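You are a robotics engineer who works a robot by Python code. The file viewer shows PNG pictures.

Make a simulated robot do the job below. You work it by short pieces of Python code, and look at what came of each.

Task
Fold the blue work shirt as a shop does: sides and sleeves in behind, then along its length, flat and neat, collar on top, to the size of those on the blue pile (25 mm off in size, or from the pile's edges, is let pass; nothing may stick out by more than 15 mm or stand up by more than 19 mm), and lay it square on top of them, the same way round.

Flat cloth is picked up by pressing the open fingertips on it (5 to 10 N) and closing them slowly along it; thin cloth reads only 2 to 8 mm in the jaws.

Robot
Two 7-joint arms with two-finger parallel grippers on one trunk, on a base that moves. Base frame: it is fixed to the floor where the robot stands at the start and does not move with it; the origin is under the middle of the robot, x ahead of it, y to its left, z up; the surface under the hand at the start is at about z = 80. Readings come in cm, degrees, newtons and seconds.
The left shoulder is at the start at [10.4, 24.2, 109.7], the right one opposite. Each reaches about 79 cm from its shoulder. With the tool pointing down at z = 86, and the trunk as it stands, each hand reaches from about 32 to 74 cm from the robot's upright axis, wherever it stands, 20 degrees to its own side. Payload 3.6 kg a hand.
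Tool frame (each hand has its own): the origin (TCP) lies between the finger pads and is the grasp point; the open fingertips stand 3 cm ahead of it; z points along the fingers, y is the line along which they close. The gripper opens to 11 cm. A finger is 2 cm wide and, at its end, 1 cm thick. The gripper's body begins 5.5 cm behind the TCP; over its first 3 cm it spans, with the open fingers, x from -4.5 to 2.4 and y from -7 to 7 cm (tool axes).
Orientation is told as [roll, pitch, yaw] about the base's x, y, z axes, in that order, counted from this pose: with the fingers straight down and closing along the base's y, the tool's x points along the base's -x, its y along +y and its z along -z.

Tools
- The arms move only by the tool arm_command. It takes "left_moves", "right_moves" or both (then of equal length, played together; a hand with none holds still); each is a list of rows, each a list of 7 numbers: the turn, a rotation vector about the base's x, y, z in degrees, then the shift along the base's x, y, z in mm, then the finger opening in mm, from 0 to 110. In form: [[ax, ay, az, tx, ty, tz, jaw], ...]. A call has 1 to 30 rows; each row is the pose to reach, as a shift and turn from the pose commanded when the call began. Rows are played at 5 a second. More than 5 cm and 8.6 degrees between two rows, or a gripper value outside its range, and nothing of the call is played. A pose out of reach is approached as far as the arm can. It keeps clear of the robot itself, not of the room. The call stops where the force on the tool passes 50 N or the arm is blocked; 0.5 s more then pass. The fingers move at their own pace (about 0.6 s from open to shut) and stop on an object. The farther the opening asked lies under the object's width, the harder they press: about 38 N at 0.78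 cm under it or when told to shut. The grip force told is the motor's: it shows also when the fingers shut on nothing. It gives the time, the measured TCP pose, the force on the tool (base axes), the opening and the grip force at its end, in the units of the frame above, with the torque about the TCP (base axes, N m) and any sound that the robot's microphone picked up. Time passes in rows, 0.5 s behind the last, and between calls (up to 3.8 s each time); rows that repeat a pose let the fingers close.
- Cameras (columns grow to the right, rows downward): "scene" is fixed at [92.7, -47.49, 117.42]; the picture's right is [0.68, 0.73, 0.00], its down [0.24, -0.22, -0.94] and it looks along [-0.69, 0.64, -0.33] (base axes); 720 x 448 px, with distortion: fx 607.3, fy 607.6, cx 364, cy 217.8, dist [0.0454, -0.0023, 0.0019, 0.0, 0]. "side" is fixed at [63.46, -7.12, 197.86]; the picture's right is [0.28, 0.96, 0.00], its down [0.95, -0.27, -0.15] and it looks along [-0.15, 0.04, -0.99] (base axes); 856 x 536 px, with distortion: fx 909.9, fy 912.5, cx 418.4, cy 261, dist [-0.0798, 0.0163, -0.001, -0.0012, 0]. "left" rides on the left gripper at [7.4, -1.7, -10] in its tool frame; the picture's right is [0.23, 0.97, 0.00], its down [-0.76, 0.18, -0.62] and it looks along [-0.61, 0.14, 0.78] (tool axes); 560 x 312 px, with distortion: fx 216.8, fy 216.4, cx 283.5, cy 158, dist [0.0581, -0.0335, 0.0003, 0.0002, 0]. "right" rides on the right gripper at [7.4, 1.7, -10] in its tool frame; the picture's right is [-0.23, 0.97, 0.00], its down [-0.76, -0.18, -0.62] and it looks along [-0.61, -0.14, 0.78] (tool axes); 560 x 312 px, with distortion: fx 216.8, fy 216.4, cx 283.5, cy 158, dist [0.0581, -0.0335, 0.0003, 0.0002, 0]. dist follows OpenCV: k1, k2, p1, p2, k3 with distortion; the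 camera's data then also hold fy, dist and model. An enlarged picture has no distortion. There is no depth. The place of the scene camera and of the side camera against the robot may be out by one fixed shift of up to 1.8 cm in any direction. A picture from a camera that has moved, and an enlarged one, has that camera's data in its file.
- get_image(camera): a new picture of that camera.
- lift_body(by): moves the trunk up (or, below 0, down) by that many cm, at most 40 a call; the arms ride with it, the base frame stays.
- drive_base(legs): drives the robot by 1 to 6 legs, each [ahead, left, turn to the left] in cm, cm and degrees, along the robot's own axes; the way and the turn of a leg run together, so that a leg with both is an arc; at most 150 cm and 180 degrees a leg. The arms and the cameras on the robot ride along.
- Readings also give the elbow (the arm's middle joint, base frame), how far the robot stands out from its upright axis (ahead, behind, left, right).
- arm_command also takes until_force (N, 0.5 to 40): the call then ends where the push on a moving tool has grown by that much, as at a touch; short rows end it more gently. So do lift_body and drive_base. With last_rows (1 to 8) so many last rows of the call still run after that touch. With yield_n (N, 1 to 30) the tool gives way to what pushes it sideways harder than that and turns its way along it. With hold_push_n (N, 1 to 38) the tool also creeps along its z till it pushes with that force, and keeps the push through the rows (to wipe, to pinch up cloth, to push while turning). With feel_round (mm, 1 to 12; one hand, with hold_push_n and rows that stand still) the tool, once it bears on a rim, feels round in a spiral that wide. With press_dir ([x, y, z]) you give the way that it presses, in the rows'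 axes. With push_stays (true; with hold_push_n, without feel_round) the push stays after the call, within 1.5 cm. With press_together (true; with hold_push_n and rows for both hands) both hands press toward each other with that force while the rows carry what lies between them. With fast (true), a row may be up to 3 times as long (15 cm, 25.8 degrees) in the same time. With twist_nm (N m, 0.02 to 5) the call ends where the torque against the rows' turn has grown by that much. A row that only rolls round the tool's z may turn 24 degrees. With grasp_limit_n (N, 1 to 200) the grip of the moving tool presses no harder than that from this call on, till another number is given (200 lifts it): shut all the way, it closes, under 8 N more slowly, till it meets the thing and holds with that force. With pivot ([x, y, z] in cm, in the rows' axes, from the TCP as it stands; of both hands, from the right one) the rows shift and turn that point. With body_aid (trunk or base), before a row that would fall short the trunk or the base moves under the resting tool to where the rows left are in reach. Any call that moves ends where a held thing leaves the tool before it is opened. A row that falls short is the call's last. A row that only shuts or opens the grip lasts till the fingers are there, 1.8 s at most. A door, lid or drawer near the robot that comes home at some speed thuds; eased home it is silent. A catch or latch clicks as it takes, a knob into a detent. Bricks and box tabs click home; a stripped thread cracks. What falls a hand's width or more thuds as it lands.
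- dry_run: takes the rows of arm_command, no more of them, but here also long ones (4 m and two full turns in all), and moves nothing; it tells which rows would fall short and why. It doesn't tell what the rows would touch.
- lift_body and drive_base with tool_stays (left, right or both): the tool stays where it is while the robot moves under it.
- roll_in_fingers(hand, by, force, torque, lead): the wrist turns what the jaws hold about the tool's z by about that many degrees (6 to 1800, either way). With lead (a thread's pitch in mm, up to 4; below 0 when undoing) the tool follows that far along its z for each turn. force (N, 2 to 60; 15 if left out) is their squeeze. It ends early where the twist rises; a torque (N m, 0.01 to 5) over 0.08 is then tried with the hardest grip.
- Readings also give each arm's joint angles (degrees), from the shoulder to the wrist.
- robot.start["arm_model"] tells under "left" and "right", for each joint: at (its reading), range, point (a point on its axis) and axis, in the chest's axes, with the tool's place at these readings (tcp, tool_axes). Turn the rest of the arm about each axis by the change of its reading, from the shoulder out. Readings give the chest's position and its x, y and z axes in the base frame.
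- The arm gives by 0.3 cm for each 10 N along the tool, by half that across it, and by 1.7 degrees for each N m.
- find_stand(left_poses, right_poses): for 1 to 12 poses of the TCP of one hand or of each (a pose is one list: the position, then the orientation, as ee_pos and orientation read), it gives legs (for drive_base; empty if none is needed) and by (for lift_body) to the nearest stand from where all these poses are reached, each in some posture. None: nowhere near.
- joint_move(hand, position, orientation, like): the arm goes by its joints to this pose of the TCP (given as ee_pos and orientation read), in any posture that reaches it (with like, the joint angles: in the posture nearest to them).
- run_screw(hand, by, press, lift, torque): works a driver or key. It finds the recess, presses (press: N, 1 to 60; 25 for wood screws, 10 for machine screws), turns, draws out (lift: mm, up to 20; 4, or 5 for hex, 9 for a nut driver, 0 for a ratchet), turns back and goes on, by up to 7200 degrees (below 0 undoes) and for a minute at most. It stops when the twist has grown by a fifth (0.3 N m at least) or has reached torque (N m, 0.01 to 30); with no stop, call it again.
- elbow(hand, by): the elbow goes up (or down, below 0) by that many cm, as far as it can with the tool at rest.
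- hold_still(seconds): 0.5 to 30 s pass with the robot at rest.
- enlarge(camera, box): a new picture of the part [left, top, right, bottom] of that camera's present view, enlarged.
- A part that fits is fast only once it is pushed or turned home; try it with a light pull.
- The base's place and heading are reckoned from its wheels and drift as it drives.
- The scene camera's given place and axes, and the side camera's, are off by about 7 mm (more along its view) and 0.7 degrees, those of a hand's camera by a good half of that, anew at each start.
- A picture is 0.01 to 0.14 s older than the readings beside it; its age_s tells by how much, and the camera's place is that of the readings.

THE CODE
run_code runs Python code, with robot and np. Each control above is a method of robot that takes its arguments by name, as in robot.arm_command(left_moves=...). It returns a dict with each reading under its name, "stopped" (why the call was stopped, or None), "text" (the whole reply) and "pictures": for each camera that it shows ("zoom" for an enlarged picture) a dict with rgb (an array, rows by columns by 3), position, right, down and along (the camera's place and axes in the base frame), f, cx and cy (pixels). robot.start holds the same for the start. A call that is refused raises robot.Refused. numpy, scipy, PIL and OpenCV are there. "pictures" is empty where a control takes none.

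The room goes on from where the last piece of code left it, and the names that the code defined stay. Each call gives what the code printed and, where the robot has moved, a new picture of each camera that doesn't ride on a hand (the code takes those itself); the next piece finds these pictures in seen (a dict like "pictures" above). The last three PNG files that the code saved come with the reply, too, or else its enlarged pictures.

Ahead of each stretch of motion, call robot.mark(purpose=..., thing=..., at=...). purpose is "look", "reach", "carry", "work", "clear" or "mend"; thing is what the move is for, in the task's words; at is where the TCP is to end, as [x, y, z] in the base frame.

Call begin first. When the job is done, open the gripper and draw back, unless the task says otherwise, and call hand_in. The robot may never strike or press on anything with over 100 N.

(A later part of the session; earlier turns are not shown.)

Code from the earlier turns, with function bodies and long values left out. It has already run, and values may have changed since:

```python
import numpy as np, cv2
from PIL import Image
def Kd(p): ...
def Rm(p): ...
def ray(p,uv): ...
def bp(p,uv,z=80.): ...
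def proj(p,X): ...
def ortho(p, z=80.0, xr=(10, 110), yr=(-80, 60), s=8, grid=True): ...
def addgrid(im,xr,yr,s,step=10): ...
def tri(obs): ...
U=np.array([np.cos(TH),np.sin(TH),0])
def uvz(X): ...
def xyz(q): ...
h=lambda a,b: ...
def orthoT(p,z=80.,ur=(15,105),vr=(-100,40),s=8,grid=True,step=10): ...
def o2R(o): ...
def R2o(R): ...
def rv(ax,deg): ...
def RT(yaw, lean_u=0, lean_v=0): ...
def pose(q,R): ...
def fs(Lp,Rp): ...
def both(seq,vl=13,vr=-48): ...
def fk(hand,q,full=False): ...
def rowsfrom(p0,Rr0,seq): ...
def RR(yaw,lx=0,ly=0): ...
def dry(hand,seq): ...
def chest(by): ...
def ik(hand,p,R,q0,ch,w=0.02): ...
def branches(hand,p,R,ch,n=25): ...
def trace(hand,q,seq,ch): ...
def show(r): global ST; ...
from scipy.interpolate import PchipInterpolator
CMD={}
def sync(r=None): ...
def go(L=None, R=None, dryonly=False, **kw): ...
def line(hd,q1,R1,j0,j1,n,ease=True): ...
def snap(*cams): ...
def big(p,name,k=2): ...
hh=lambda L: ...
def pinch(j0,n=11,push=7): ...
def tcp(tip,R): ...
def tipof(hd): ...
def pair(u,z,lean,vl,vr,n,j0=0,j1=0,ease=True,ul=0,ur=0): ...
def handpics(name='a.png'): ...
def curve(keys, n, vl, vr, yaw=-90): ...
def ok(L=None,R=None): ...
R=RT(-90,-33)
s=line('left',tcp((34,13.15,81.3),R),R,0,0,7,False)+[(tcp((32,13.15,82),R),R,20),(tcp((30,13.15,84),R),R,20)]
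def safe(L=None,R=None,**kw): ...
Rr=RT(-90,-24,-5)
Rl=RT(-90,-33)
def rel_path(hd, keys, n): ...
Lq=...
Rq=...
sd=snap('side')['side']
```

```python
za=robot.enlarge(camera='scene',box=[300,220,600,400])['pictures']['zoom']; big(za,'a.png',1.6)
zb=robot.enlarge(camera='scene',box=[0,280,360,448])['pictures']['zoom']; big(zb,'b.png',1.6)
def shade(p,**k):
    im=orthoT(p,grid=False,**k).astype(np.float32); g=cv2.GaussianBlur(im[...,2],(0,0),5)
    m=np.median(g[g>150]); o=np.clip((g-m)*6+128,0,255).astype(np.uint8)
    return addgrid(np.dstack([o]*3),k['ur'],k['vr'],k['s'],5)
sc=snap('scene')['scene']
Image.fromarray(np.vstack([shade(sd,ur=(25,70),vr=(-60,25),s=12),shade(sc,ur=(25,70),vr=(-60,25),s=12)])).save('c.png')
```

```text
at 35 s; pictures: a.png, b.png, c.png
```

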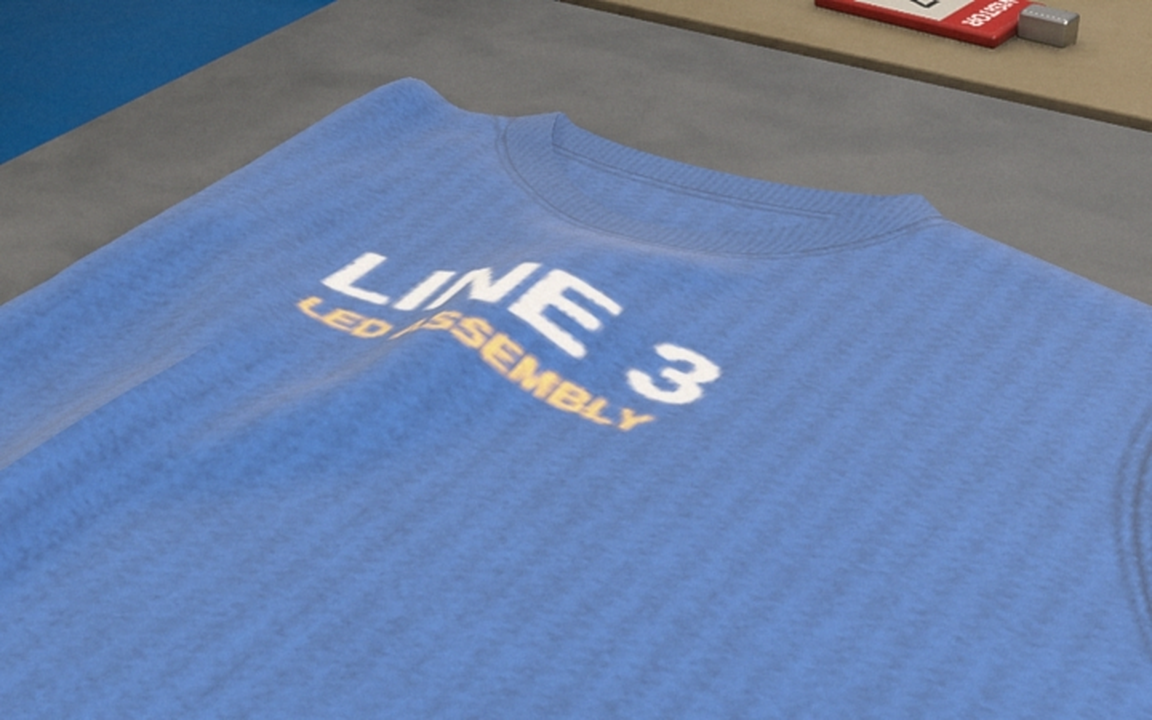

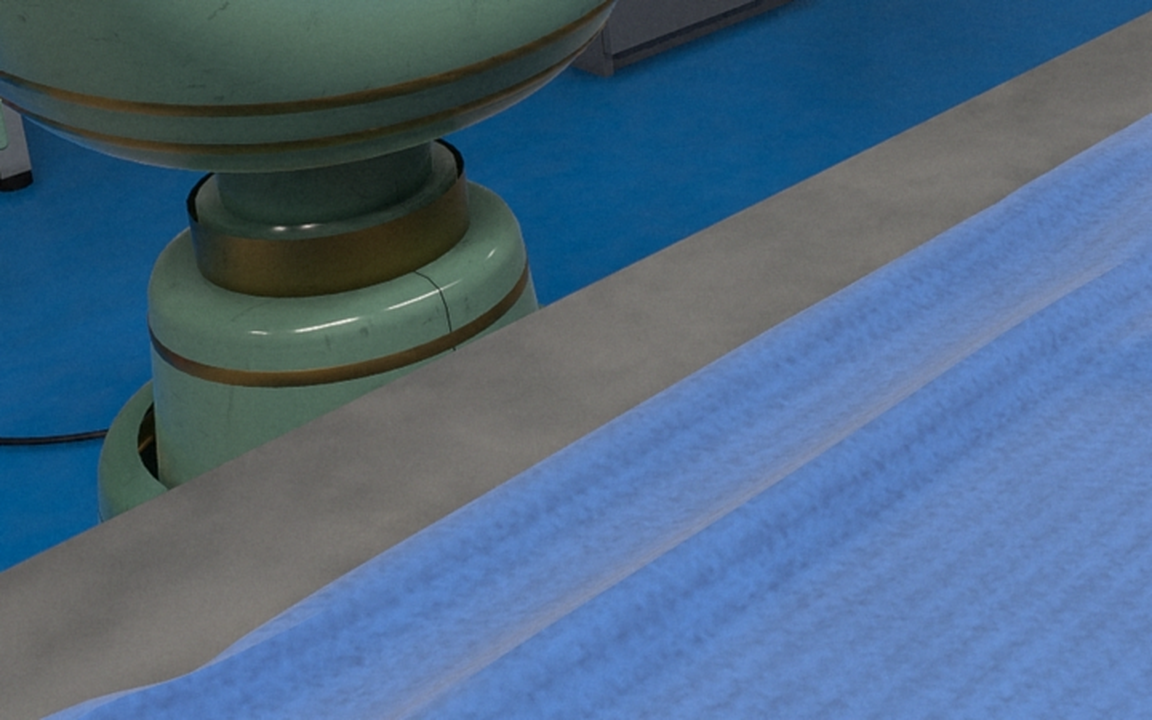

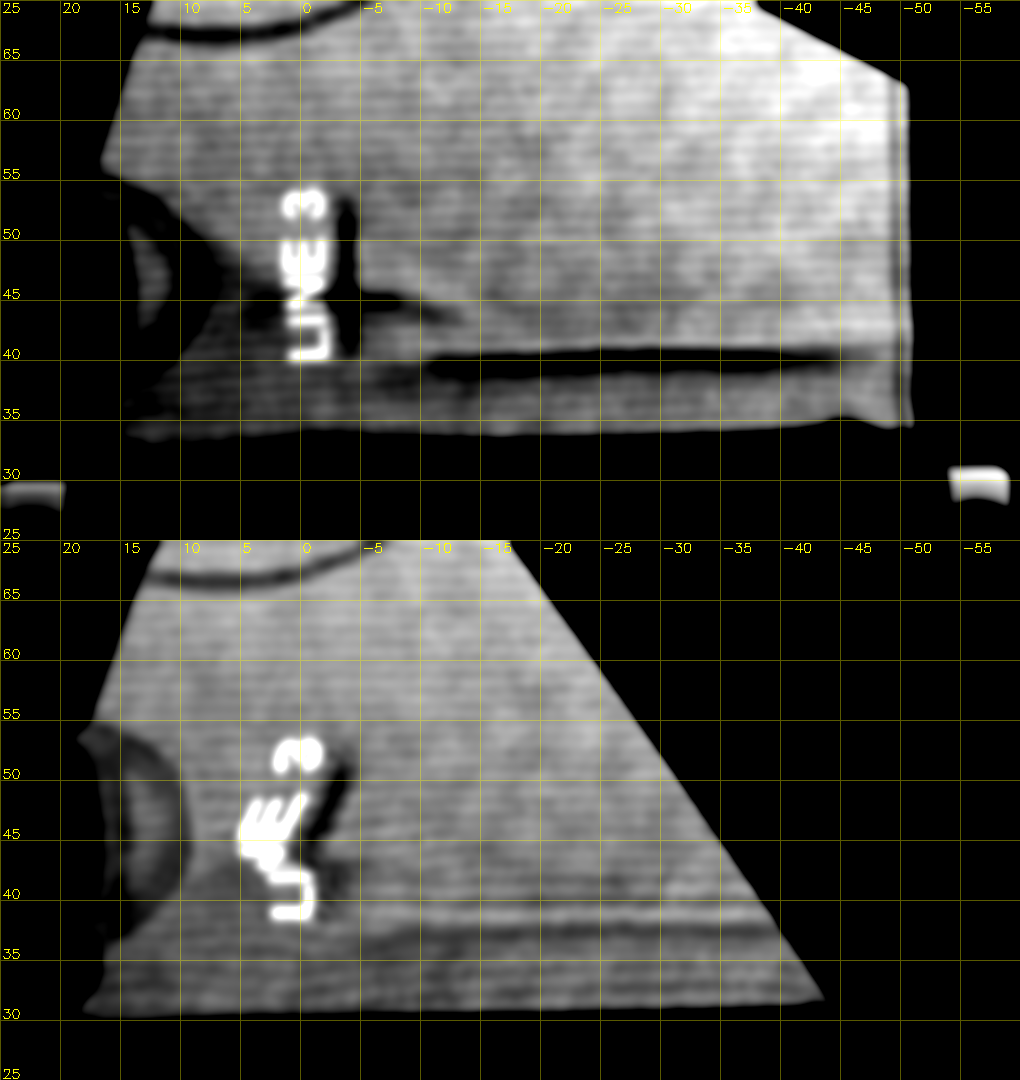

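```python
def mosaic(cam,boxes):
    return [robot.enlarge(camera=cam,box=[int(a) for a in b])['pictures']['zoom'] for b in boxes]
def tiles(cam,x0,y0,x1,y1,w,hgt):
    bs=[]
    for y in np.arange(y0,y1,hgt*0.9):
        for x in np.arange(x0,x1,w*0.9):
            W,H=(856,536) if cam=='side' else (720,448)
            xx=min(x,W-w); yy=min(y,H-hgt); b=[xx,yy,xx+w,yy+hgt]
            if b not in bs: bs.append(b)
    return mosaic(cam,bs)
def warp(ps,z,ur,vr,s,sh=(0,0)):
    us=ur[1]-(np.arange(int((ur[1]-ur[0])*s))+.5)/s; vs=vr[1]-(np.arange(int((vr[1]-vr[0])*s))+.5)/s
    Vv,Uu=np.meshgrid(vs,us); X=xyz(np.c_[Uu.ravel()+sh[0],Vv.ravel()+sh[1],np.full(Uu.size,z)])
    acc=np.zeros(Uu.shape,np.float32); wt=np.zeros(Uu.shape,np.float32)
    for p in ps:
        if 'hp' not in p:
            g=np.log(p['rgb'].astype(np.float32).mean(2)+5); g=cv2.GaussianBlur(g,(0,0),1.0); p['hp']=g-cv2.GaussianBlur(g,(0,0),7)
        uv=proj(p,X).astype(np.float32); mx=uv[:,0].reshape(Uu.shape); my=uv[:,1].reshape(Uu.shape)
        H,W=p['hp'].shape; w=np.clip(np.minimum(np.minimum(mx,W-1-mx),np.minimum(my,H-1-my))/20,0,1)
        acc+=w*cv2.remap(p['hp'],mx,my,cv2.INTER_LINEAR); wt+=w
    return acc/np.maximum(wt,1e-3)
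TS=tiles('side',110,90,680,480,214,134); TC=tiles('scene',0,230,620,448,180,112)
print(len(TS),len(TC))
ur=(28,66); vr=(-40,22); s=14
A=warp(TS,80.3,ur,vr,s); B=warp(TC,80.3,ur,vr,s)
Image.fromarray(np.clip(np.vstack([A,B])*2500+128,0,255).astype(np.uint8)).save('a.png')
```

```text
12 12
at 35 s; pictures: a.png
```

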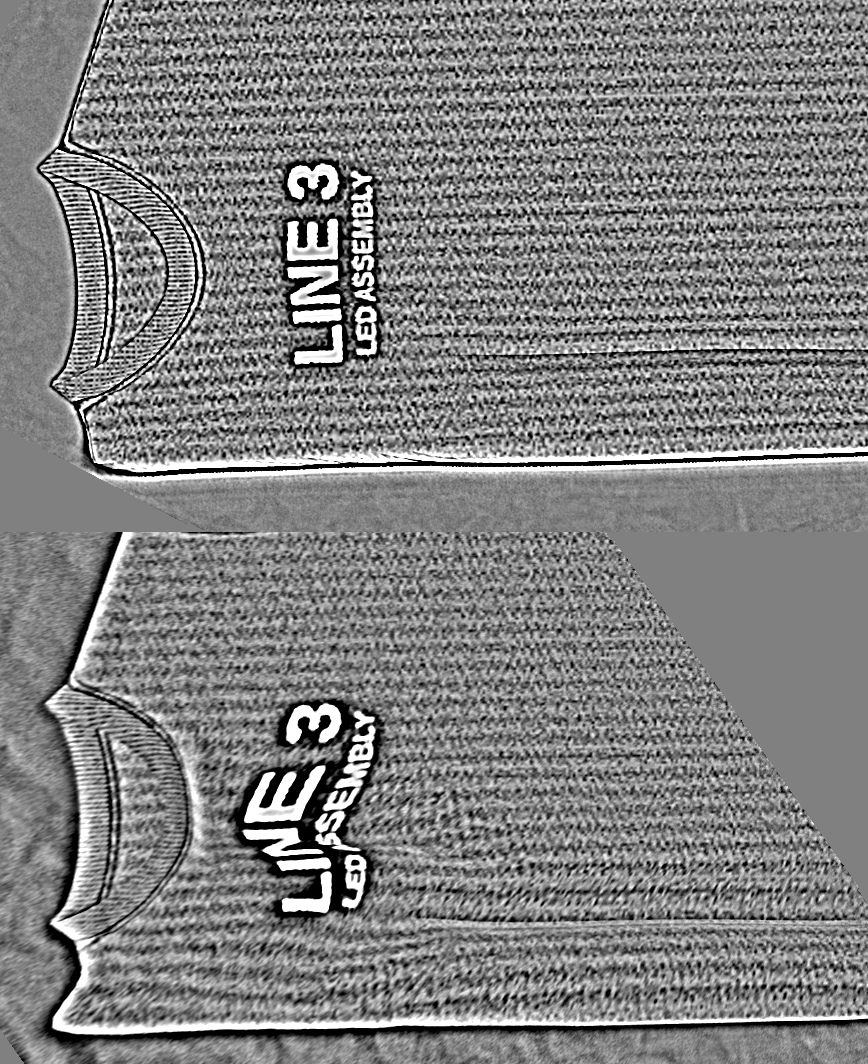

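```python
def localshift(A,B,c,r=40,m=25):
    y,x=c; t=np.clip(A[y-r:y+r,x-r:x+r],-.08,.08); im=np.clip(B[max(0,y-r-m):y+r+m,max(0,x-r-m):x+r+m],-.08,.08)
    cc=cv2.matchTemplate(im,t,cv2.TM_CCOEFF_NORMED); _,mx,_,l=cv2.minMaxLoc(cc)
    return (l[1]+max(0,y-r-m)-(y-r),l[0]+max(0,x-r-m)-(x-r),round(mx,2))
for y in [70,130]:
    print([localshift(A,B,(y,x)) for x in [170,250,350,450,550]])
def heightmap(TS,TC,ur,vr,s,zs,sh,sig=7):
    sc=[]
    for z in zs:
        a=np.clip(warp(TS,z,ur,vr,s),-.06,.06); b=np.clip(warp(TC,z,ur,vr,s,sh),-.06,.06)
        a=cv2.GaussianBlur(a,(0,0),1.0); b=cv2.GaussianBlur(b,(0,0),0.7)
        G=lambda x:cv2.GaussianBlur(x,(0,0),sig)
        sc.append(G(a*b)/np.sqrt(G(a*a)*G(b*b)+1e-12))
    sc=np.array(sc); return np.array(zs)[sc.argmax(0)],sc.max(0)
```

```text
[(6, 6, 0.81), (7, 6, 0.82), (8, 6, 0.86), (9, 6, 0.88), (10, 6, 0.88)]
[(6, 4, 0.81), (7, 4, 0.84), (8, 4, 0.88), (9, 5, 0.86), (10, 5, 0.9)]
at 35 s; pictures: none, as the robot has not moved
```

```python
import matplotlib; matplotlib.use('Agg'); import matplotlib.pyplot as plt
zs=np.arange(79.6,84.01,0.1)
Hm,Cf=heightmap(TS,TC,ur,vr,s,zs,(-8/14,-3.5/14))
def showH(Hm,Cf,ur,vr,name,lo=80,hi=83.5,cuts=()):
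    fig,ax=plt.subplots(2,1,figsize=(11,10),gridspec_kw={'height_ratios':[2,1]})
    im=ax[0].imshow(np.where(Cf>.4,Hm,np.nan),extent=[vr[1],vr[0],ur[0],ur[1]],cmap='turbo',vmin=lo,vmax=hi); plt.colorbar(im); ax[0].grid(alpha=.3)
    s=Hm.shape[0]/(ur[1]-ur[0]); us=ur[1]-(np.arange(Hm.shape[0])+.5)/s
    for v in cuts:
        c=int((vr[1]-v)*s); ax[1].plot(us,np.where(Cf[:,c]>.4,Hm[:,c],np.nan),label=str(v))
    ax[1].legend(); ax[1].grid(); plt.tight_layout(); plt.savefig(name); plt.close()
showH(Hm,Cf,ur,vr,'a.png',cuts=(10,5,0,-6,-10,-20,-30))
```

```text
Traceback (most recent call last):
  File "code28", line 2, in <module>
    import matplotlib; matplotlib.use('Agg'); import matplotlib.pyplot as plt
    ^^^^^^^^^^^^^^^^^
ModuleNotFoundError: No module named 'matplotlib'
at 35 s; pictures: none, as the robot has not moved
```

```python
zs=np.arange(79.6,84.01,0.1)
Hm,Cf=heightmap(TS,TC,ur,vr,s,zs,(-8/14,-3.5/14))
def showH(Hm,Cf,ur,vr,name,lo=80,hi=83.5,cuts=(),us=None):
    s=Hm.shape[0]/(ur[1]-ur[0])
    c=cv2.applyColorMap(np.clip((Hm-lo)/(hi-lo)*255,0,255).astype(np.uint8),cv2.COLORMAP_TURBO)[...,::-1].copy(); c[Cf<.4]=0
    Image.fromarray(addgrid(c,ur,vr,s,5)).save(name)
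    us=np.arange(ur[0]+3,ur[1]-3,1.) if us is None else us
    print('u   ',' '.join('%4.0f'%u for u in us))
    for v in cuts:
        cc=int((vr[1]-v)*s); print('%4d'%v,' '.join(('%4.1f'%(Hm[int((ur[1]-u)*s),cc]-lo) if Cf[int((ur[1]-u)*s),cc]>.4 else '   -') for u in us))
showH(Hm,Cf,ur,vr,'a.png',cuts=(13,10,5,0,-6,-10,-14,-20,-30))
```

```text
u      31   32   33   34   35   36   37   38   39   40   41   42   43   44   45   46   47   48   49   50   51   52   53   54   55   56   57   58   59   60   61   62
  13    -  2.9  1.9  1.9    -    -  0.6    -    -    -    -  2.1  2.1    -  0.3  0.3  0.2  0.2  0.2  0.2  0.2    -    -  0.2  0.2  0.3  0.3  0.3  0.2  0.2  0.2  0.2
  10    -  0.7  1.8  1.8  3.2  1.0  0.8  0.8  0.7    -  1.0  1.0    -    -    -  2.6    -    -    -    -    -    -  0.3  0.3  0.3  0.3  0.3  0.2  0.2  0.2  0.2  0.2
   5    - -0.4  1.8  1.8  3.2  1.6 -0.4  2.3  1.0  1.0  0.9  2.3  2.3  2.3 -0.2    -    -    -    -    -    -  0.7  0.4  0.3  0.3  0.3  0.3  0.2  0.2  0.2  0.2  0.2
   0    -  1.0  1.0  1.9  2.1  2.3    -    -  1.2  0.9  0.9  0.9  0.9  1.1  1.3  2.0  2.1  2.1  1.9  1.6  1.4  0.6  0.4  0.3  0.3  0.3  0.3  0.2  0.2  0.2  0.2  0.2
  -6  0.7    -  1.0  2.0  2.2  1.9  1.7  1.8  2.0  1.9    -  1.0  1.0  1.0    -  3.8  1.9    -  0.8  0.5  0.4  0.4  0.3  0.3  0.3  0.3  0.3  0.2  0.2  0.2  0.2  0.2
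 -10    -  0.9    -  1.9  2.1  3.5  1.3  1.3    -  1.8  1.9  1.3  1.1  1.1    -  1.6    -  0.7  0.4  0.4  0.4  0.4  0.3  0.3  0.3  0.3  0.3  0.2  0.2  0.2  0.2  0.2
 -14  3.8    -  1.8  1.8  1.8  3.6  1.1  1.1    -    -  1.9  1.4  1.2  1.1  1.1  3.7  0.5  0.5  0.4  0.4  0.4  0.4  0.3  0.3  0.3  0.3  0.3  0.3  0.3  0.2  0.2  0.2
 -20    -    -    -  1.9  1.7  3.7  1.1  1.1  1.1  1.1  1.9 -0.4    -  0.5  0.5  0.5  0.5  0.5  3.7  2.3  2.3  2.3  4.0  4.0  4.0  0.7    -  2.6  2.6  2.6  2.9    -
 -30  3.7    -    -  2.0  2.1  4.0  4.0  1.1  2.6  2.3  2.3  3.4  3.4    -  1.0  2.2  2.2  3.7  3.7  0.8  0.8  0.8  0.8  0.8    -  2.5  2.5    -    -    -    -    -
at 35 s; pictures: a.png
```

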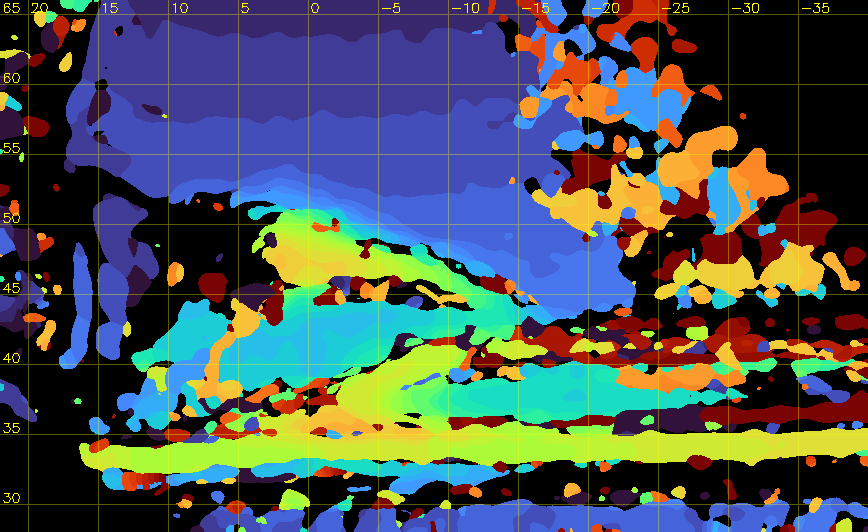

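```python
def seqs(keys,du=0,vl=13.2,vr=-49.7,ul=0,ur=1.1):
    return ([(tcp((u+ul-du,vl,z),RT(-90,l)),RT(-90,l),0) for u,z,l in keys],[(tcp((u+ur-du,vr,z),RT(-90,l)),RT(-90,l),0) for u,z,l in keys])
for du in [4,6,8]:
    keys=[(45,90,0),(58.5,86,0),(58.5,80,0),(50,90,0),(40,99,0),(32.5,105,3),(38,102,0),(44,95,-12),(48,90,-18),(53,86,-10),(56.5,81.5,12),(60,83,10),(62,88,0)]
    print(du,ok(*seqs(keys,du)))
```

```text
4 every row is in reach
6 every row is in reach
8 every row is in reach
at 35 s; pictures: scene, side
```

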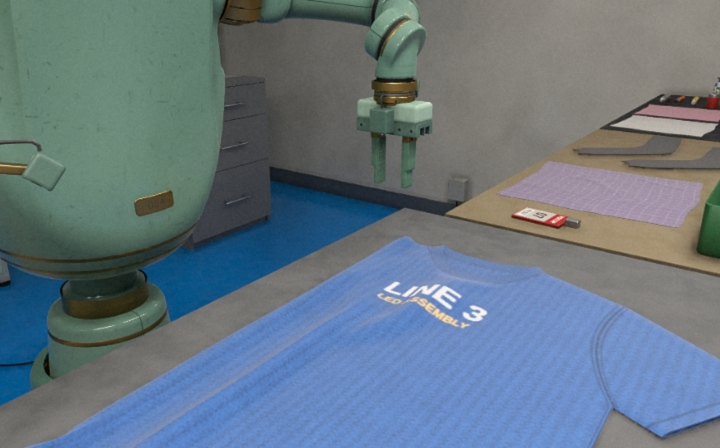

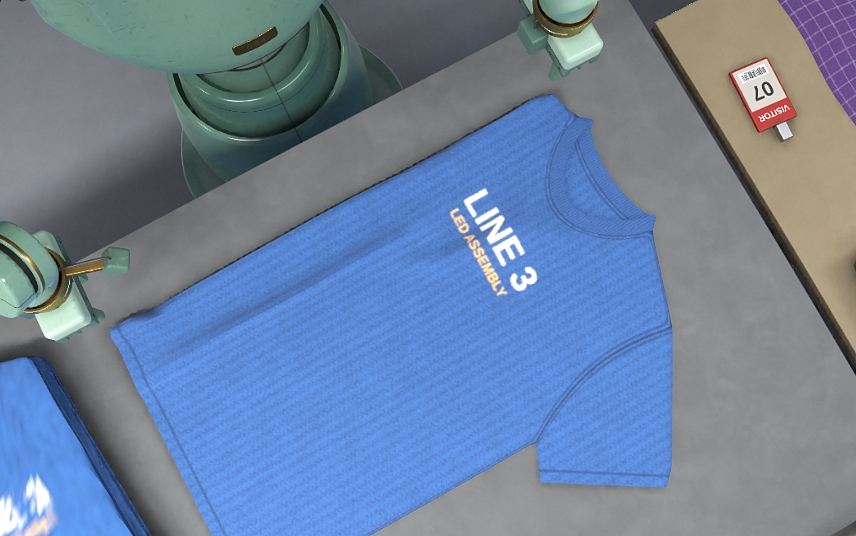

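```python
robot.mark(purpose='reach',thing='blue work shirt: far side and sleeve',at=[float(a) for a in xyz((58.5,13,83))])
r=robot.drive_base(legs=[[6,0,0]]); show(r); sync()
r=safe(line('left',(58.5,13,88),RT(-90),40,50,8),line('right',(59.7,-49.5,88),RT(-90),40,50,8))
Q=handpics()
a=orthoT(Q['left'],z=80.3,ur=(25,85),vr=(-5,28),s=14,step=5); b=orthoT(Q['right'],z=80.3,ur=(25,85),vr=(-65,-35),s=14,step=5)
Image.fromarray(np.hstack([a,b])).save('b.png')
```

```text
stopped None clock 36.5
left uvz [36.11 13.13 92.97] ori [0.3, 0.1, -78.2] F [-0.39  0.08  0.1 ] gap 4.0 grip 0.1 q [ 80.  77. -89. 134. 106. -98.  -2.]
right uvz [ 35.98 -50.16  93.02] ori [0.1, -0.2, -78.3] F [ 0.08 -0.12  0.3 ] gap 4.0 grip 0.1 q [  96.   77. -106.  134. -130.   93.  -60.]
base [  1.9  -18.01] 11.9 chest [10.68, -16.34, 120.09]
stopped None clock 38.5
left uvz [58.46 13.   88.02] ori [0.0, -0.1, -78.3] F [-0.41 -0.02  0.8 ] gap 4.9 grip 0.0 q [ 79.  43. -83.  74. 108. -97. -30.]
right uvz [ 59.63 -49.46  88.02] ori [0.1, -0.1, -78.3] F [-0.24 -0.15  0.3 ] gap 5.07 grip 0.1 q [  90.   40. -101.   69. -116.   86.  -85.]
base [  1.91 -18.01] 11.9 chest [10.65, -16.34, 120.1]
at 38 s; pictures: scene, side, a.png, b.png
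```

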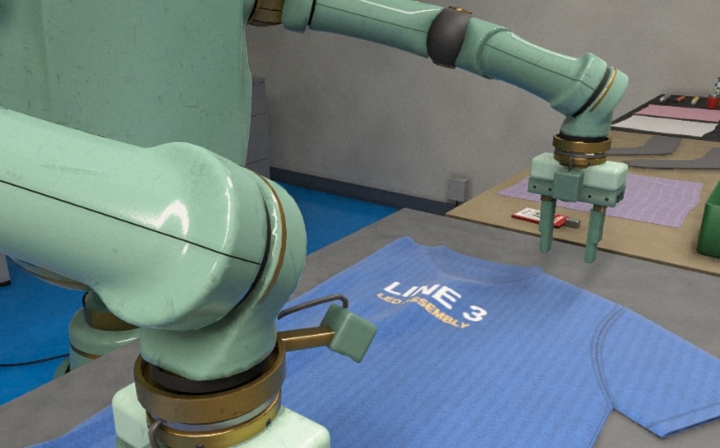

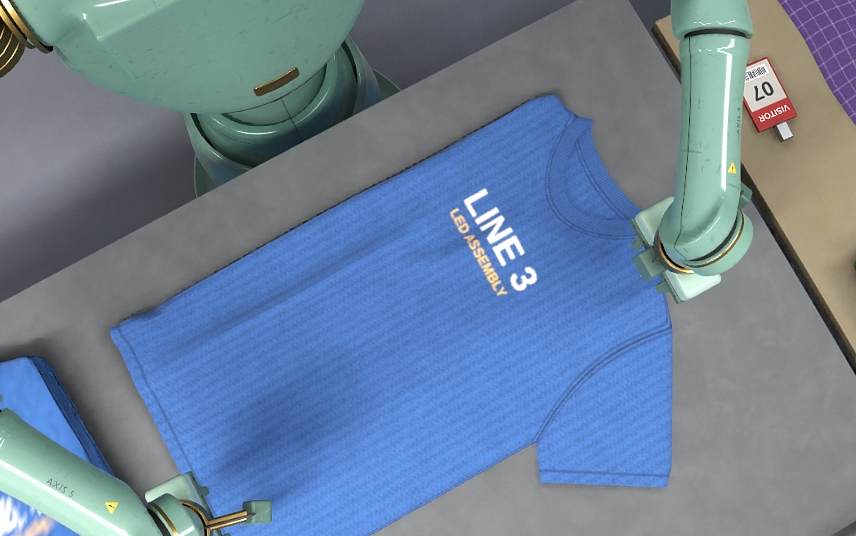

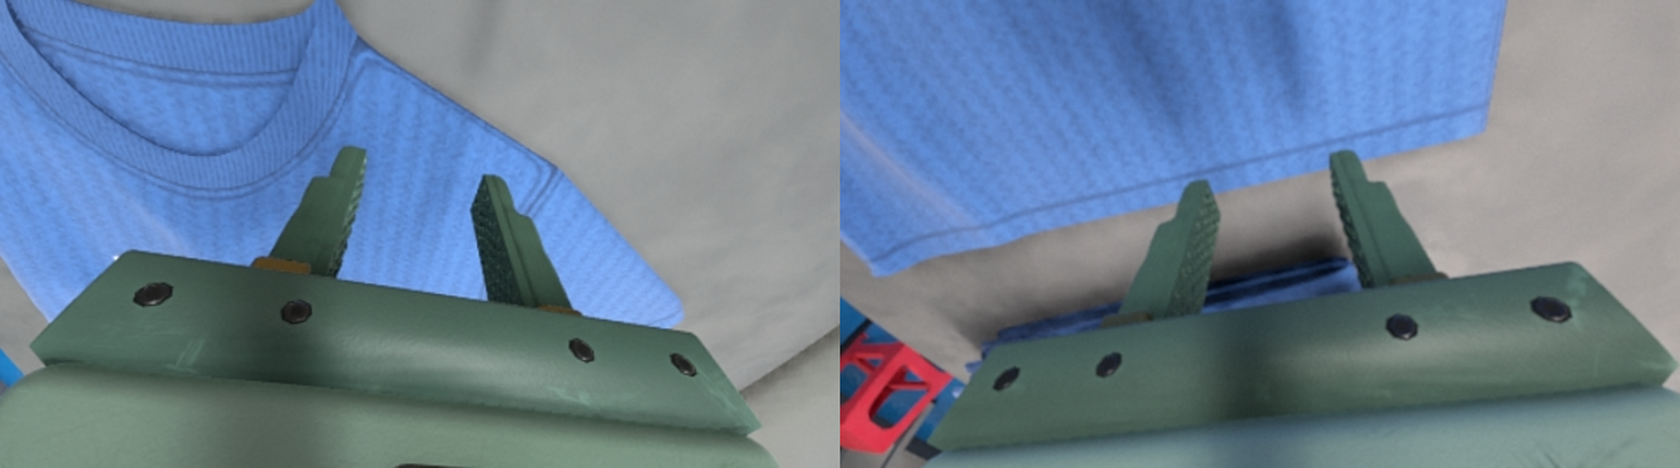

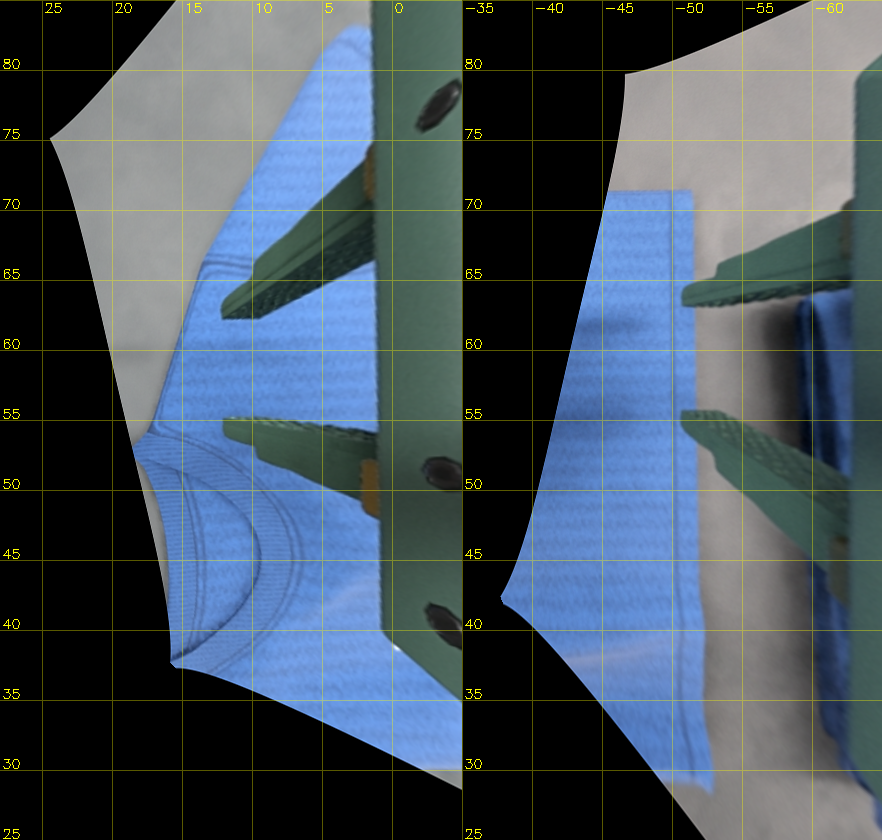

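```python
gL=np.array([58.5,12.7,83.7]); gR=np.array([59.8,-49.4,83.6])
r=go(line('left',gL,RT(-90),50,50,3),line('right',gR,RT(-90),50,50,3))
robot.mark(purpose='work',thing='blue work shirt: far side and sleeve',at=[float(a) for a in xyz((56.2,12.7,83))])
r=go([(gL,RT(-90),50)]*5,[(gR,RT(-90),50)]*5,hold_push_n=7)
def pinch2(j0,d,n=11,push=7):
    rows=[]
    for i in range(1,n+1):
        t=i/n; rows.append([0,0,0]+[float(a) for a in d*10*min(1,t*1.1)]+[float(j0*(1-t))])
    rows.append(rows[-1])
    r=robot.arm_command(left_moves=rows,right_moves=rows,hold_push_n=push); show(r); sync(r); return r
if min(ST['left_contact_force'][2],ST['right_contact_force'][2])>4.5:
    r=pinch2(50,-2.25*U)
Q=handpics()
```

```text
stopped None clock 39.7
left uvz [58.48 12.68 83.67] ori [0.1, 0.1, -78.3] F [-0.29  0.06  0.6 ] gap 4.9 grip 0.0 q [ 76.  40. -85.  69. 104. -90. -34.]
right uvz [ 59.78 -49.41  83.6 ] ori [0.2, -0.2, -78.4] F [-0.18  0.14  0.3 ] gap 5.07 grip 0.0 q [  84.   38. -100.   64. -115.   81.  -85.]
base [  1.91 -18.01] 11.9 chest [10.64, -16.35, 120.14]
stopped None clock 40.8
left uvz [58.47 12.72 82.94] ori [0.1, 0.1, -78.3] F [-1.28 -0.24  8.  ] gap 4.9 grip 0.5 q [ 75.  40. -85.  68. 103. -89. -35.]
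right uvz [ 59.78 -49.36  82.79] ori [0.3, -0.1, -78.3] F [ 1.22 -0.05  7.3 ] gap 4.96 grip 0.0 q [  83.   37. -100.   62. -115.   80.  -86.]
base [  1.91 -18.01] 11.9 chest [10.51, -16.35, 120.17]
stopped None clock 48.2
left uvz [56.28 12.67 82.95] ori [0.3, -0.1, -78.1] F [ 1.22 -0.05  6.5 ] gap 0.45 grip 7.4 q [ 74.  44. -85.  76. 102. -88. -31.]
right uvz [ 57.61 -49.38  82.79] ori [0.2, 0.0, -78.3] F [0.89 0.84 7.2 ] gap 0.48 grip 7.6 q [  83.   41. -101.   71. -117.   80.  -81.]
base [  1.91 -18.01] 11.9 chest [10.55, -16.35, 120.14]
at 48 s; pictures: scene, side, a.png
```

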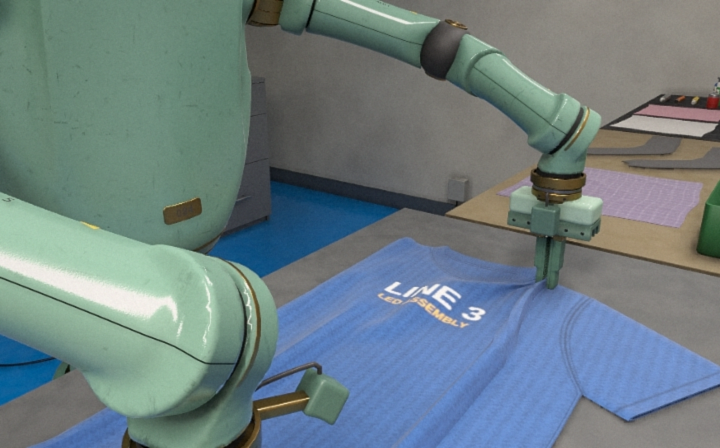

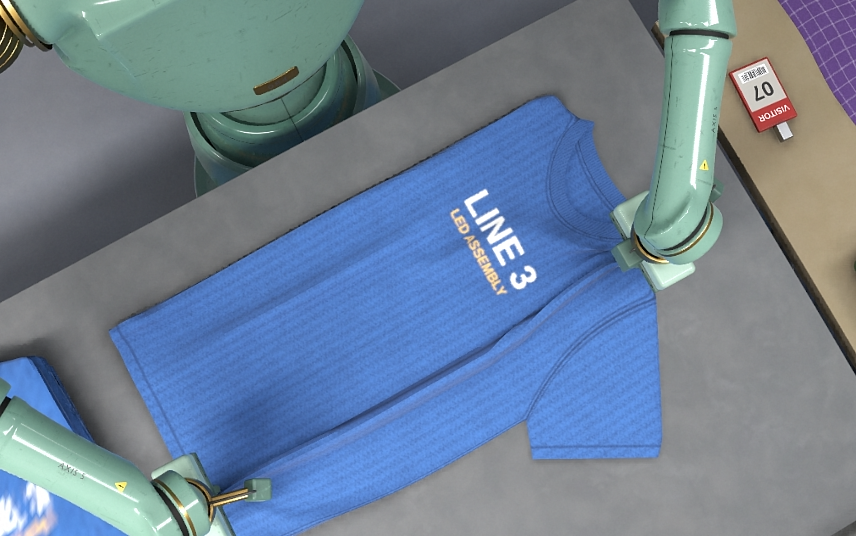

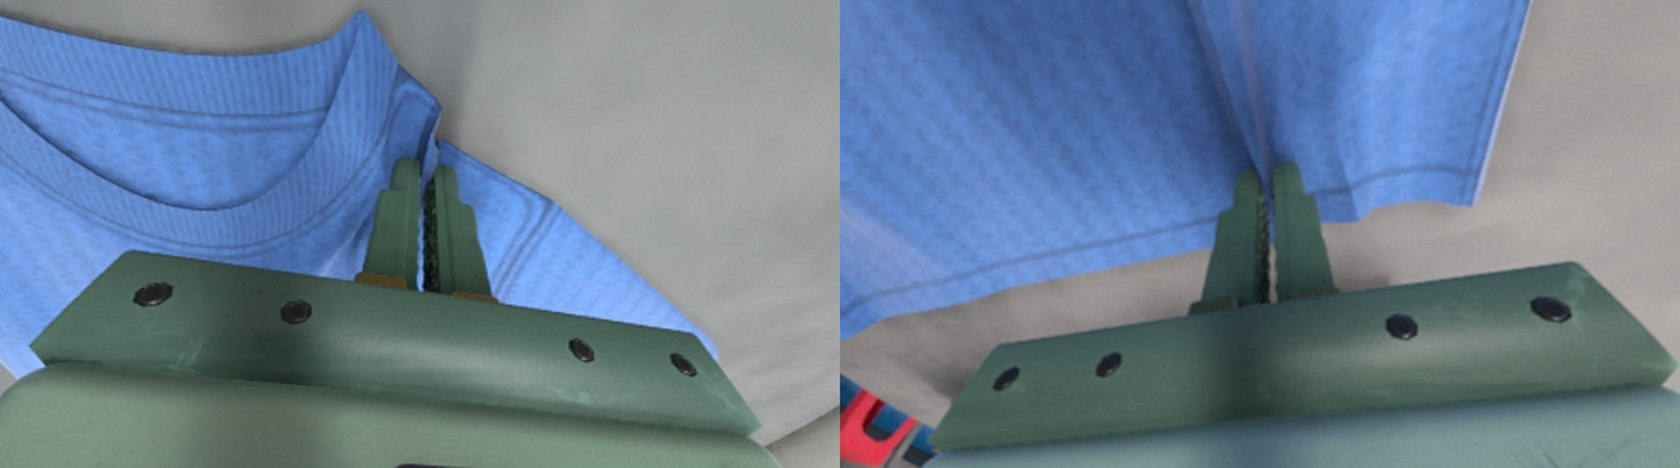

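```python
def curve2(keys,n,du=1.2):
    # keys: (t,u,z,lean,jaw,vl,vr); fingertip path, right hand offset du
    k=np.array(keys,float); f=PchipInterpolator(k[:,0],k[:,1:],axis=0); Ls=[];Rs=[]
    for i in range(1,n+1):
        u,z,l,j,vl,vr=f(k[0,0]+(k[-1,0]-k[0,0])*i/n); R=RT(-90,l); j=float(np.clip(j,0,110))
        Ls.append((tcp((u,vl,z),R),R,j)); Rs.append((tcp((u+du,vr,z),R),R,j))
    return Ls,Rs
Lq,Rq=curve2([(0,56.3,79.9,0,0,12.67,-49.38),(2,55.2,82,0,0,12.8,-49.5),(6,49.5,88.5,0,0,13.05,-49.75),(12,40,98,0,0,13.1,-49.8),(16,34.5,103.3,0,0,13.1,-49.8),(18,33.3,104.3,0,0,13.1,-49.8)],18)
robot.mark(purpose='work',thing='blue work shirt: far side and sleeve',at=[float(a) for a in xyz(Lq[-1][0])])
r=safe(Lq,Rq)
Q=handpics()
```

```text
stopped None clock 52.3
left uvz [ 33.28  13.12 106.92] ori [-0.4, -0.3, -78.5] F [-0.07 -1.31 -0.6 ] gap 0.42 grip 7.7 q [ 103.   81.  -81.  140.  144. -122.   12.]
right uvz [ 34.41 -49.82 107.01] ori [-0.2, -0.1, -78.2] F [-0.32  1.4  -0.2 ] gap 0.42 grip 6.0 q [ 115.   80.  -94.  138. -119.  119.  -72.]
base [  1.91 -18.01] 11.9 chest [10.63, -16.35, 120.12]
at 53 s; pictures: scene, side, a.png
```

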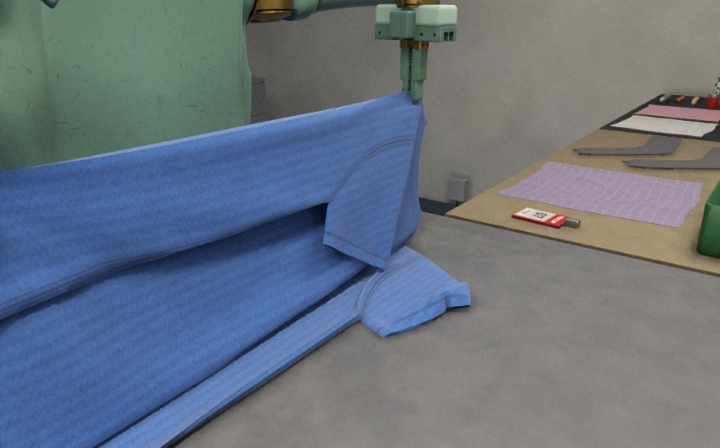

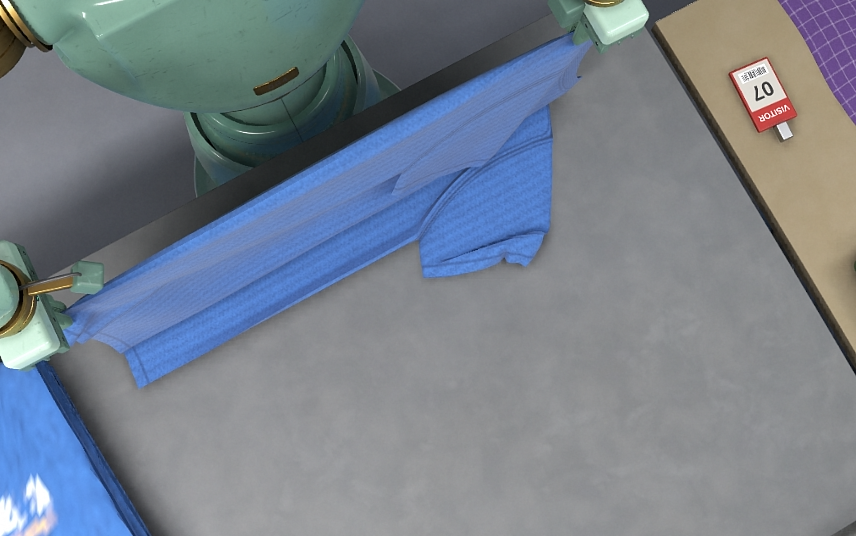

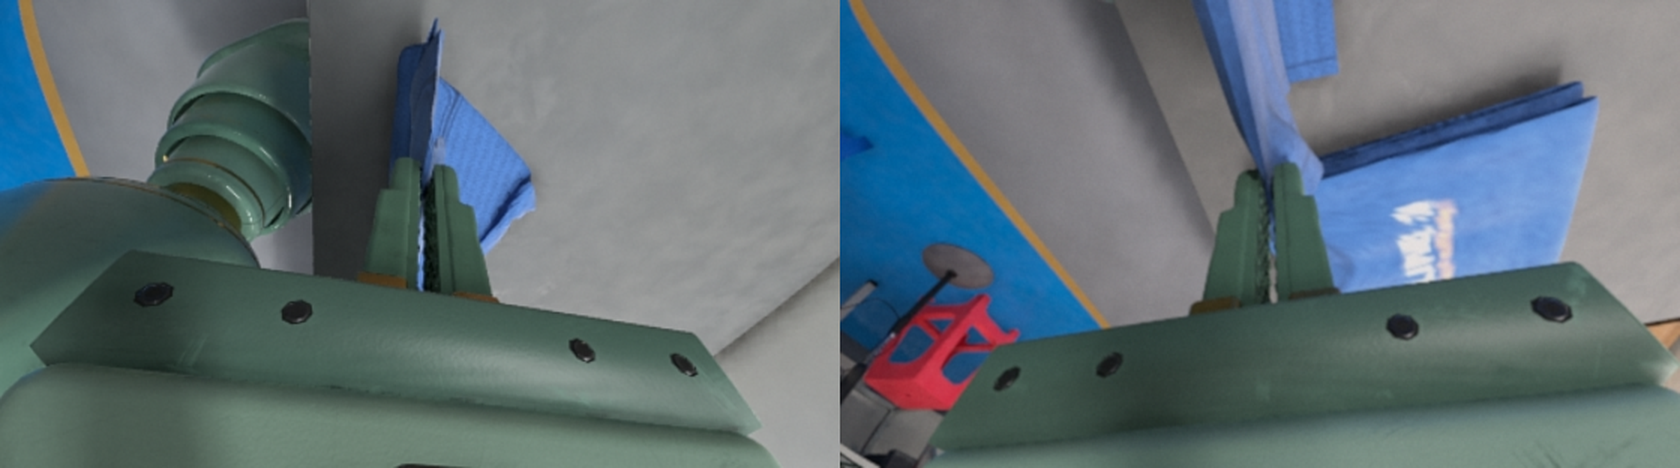

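```python
za=robot.enlarge(camera='scene',box=[290,200,500,350])['pictures']['zoom']; big(za,'a.png',1.6)
zb=robot.enlarge(camera='side',box=[370,120,600,300])['pictures']['zoom']; big(zb,'b.png',1.4)
sd=snap('side')['side']; Image.fromarray(orthoT(sd,z=80.5,ur=(20,65),vr=(-60,25),s=14,step=5)).save('c.png')
```

```text
at 54 s; pictures: a.png, b.png, c.png
```

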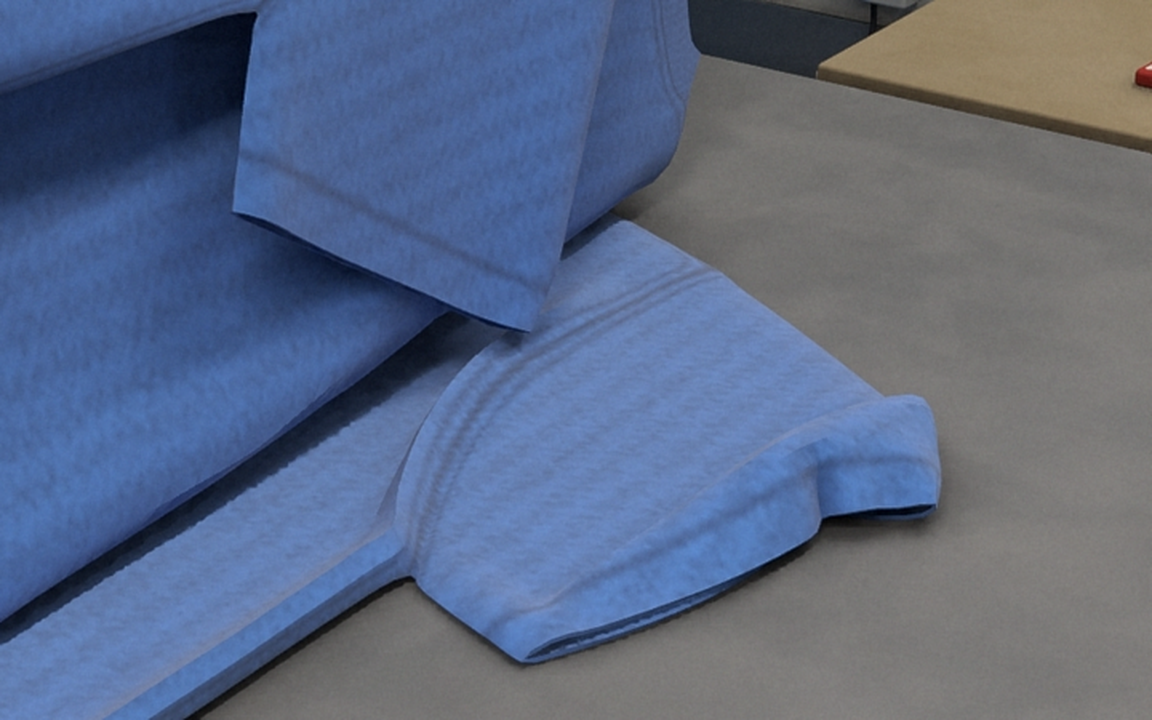

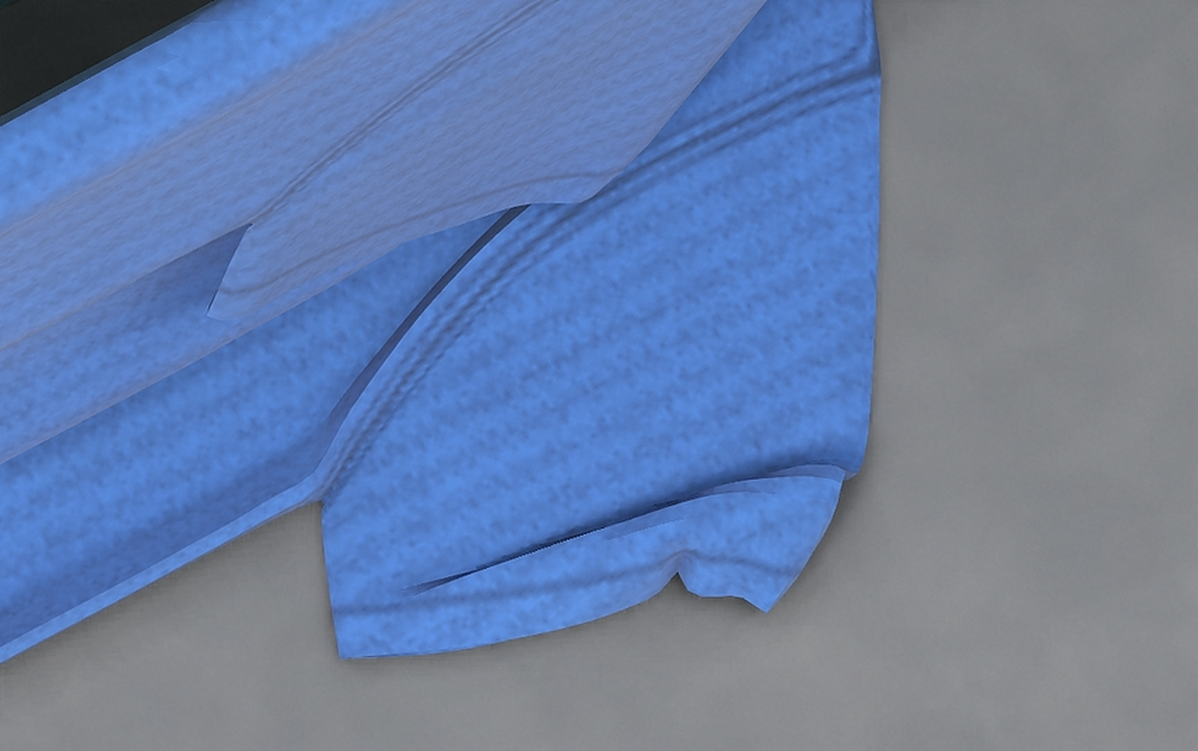

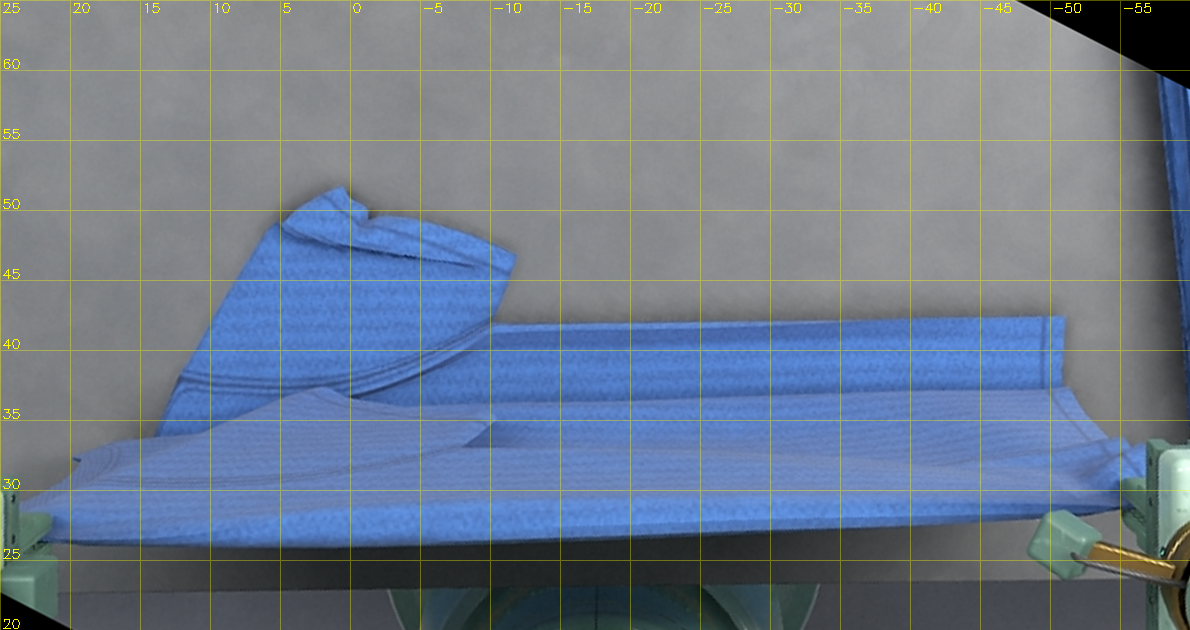

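```python
za=robot.enlarge(camera='scene',box=[0,230,340,448])['pictures']['zoom']; big(za,'a.png',1.6)
zb=robot.enlarge(camera='side',box=[40,250,280,400])['pictures']['zoom']; big(zb,'b.png',1.4)
zc=robot.enlarge(camera='right',box=[200,0,400,200])['pictures']['zoom']; big(zc,'c.png',2)
```

```text
at 54 s; pictures: a.png, b.png, c.png
```

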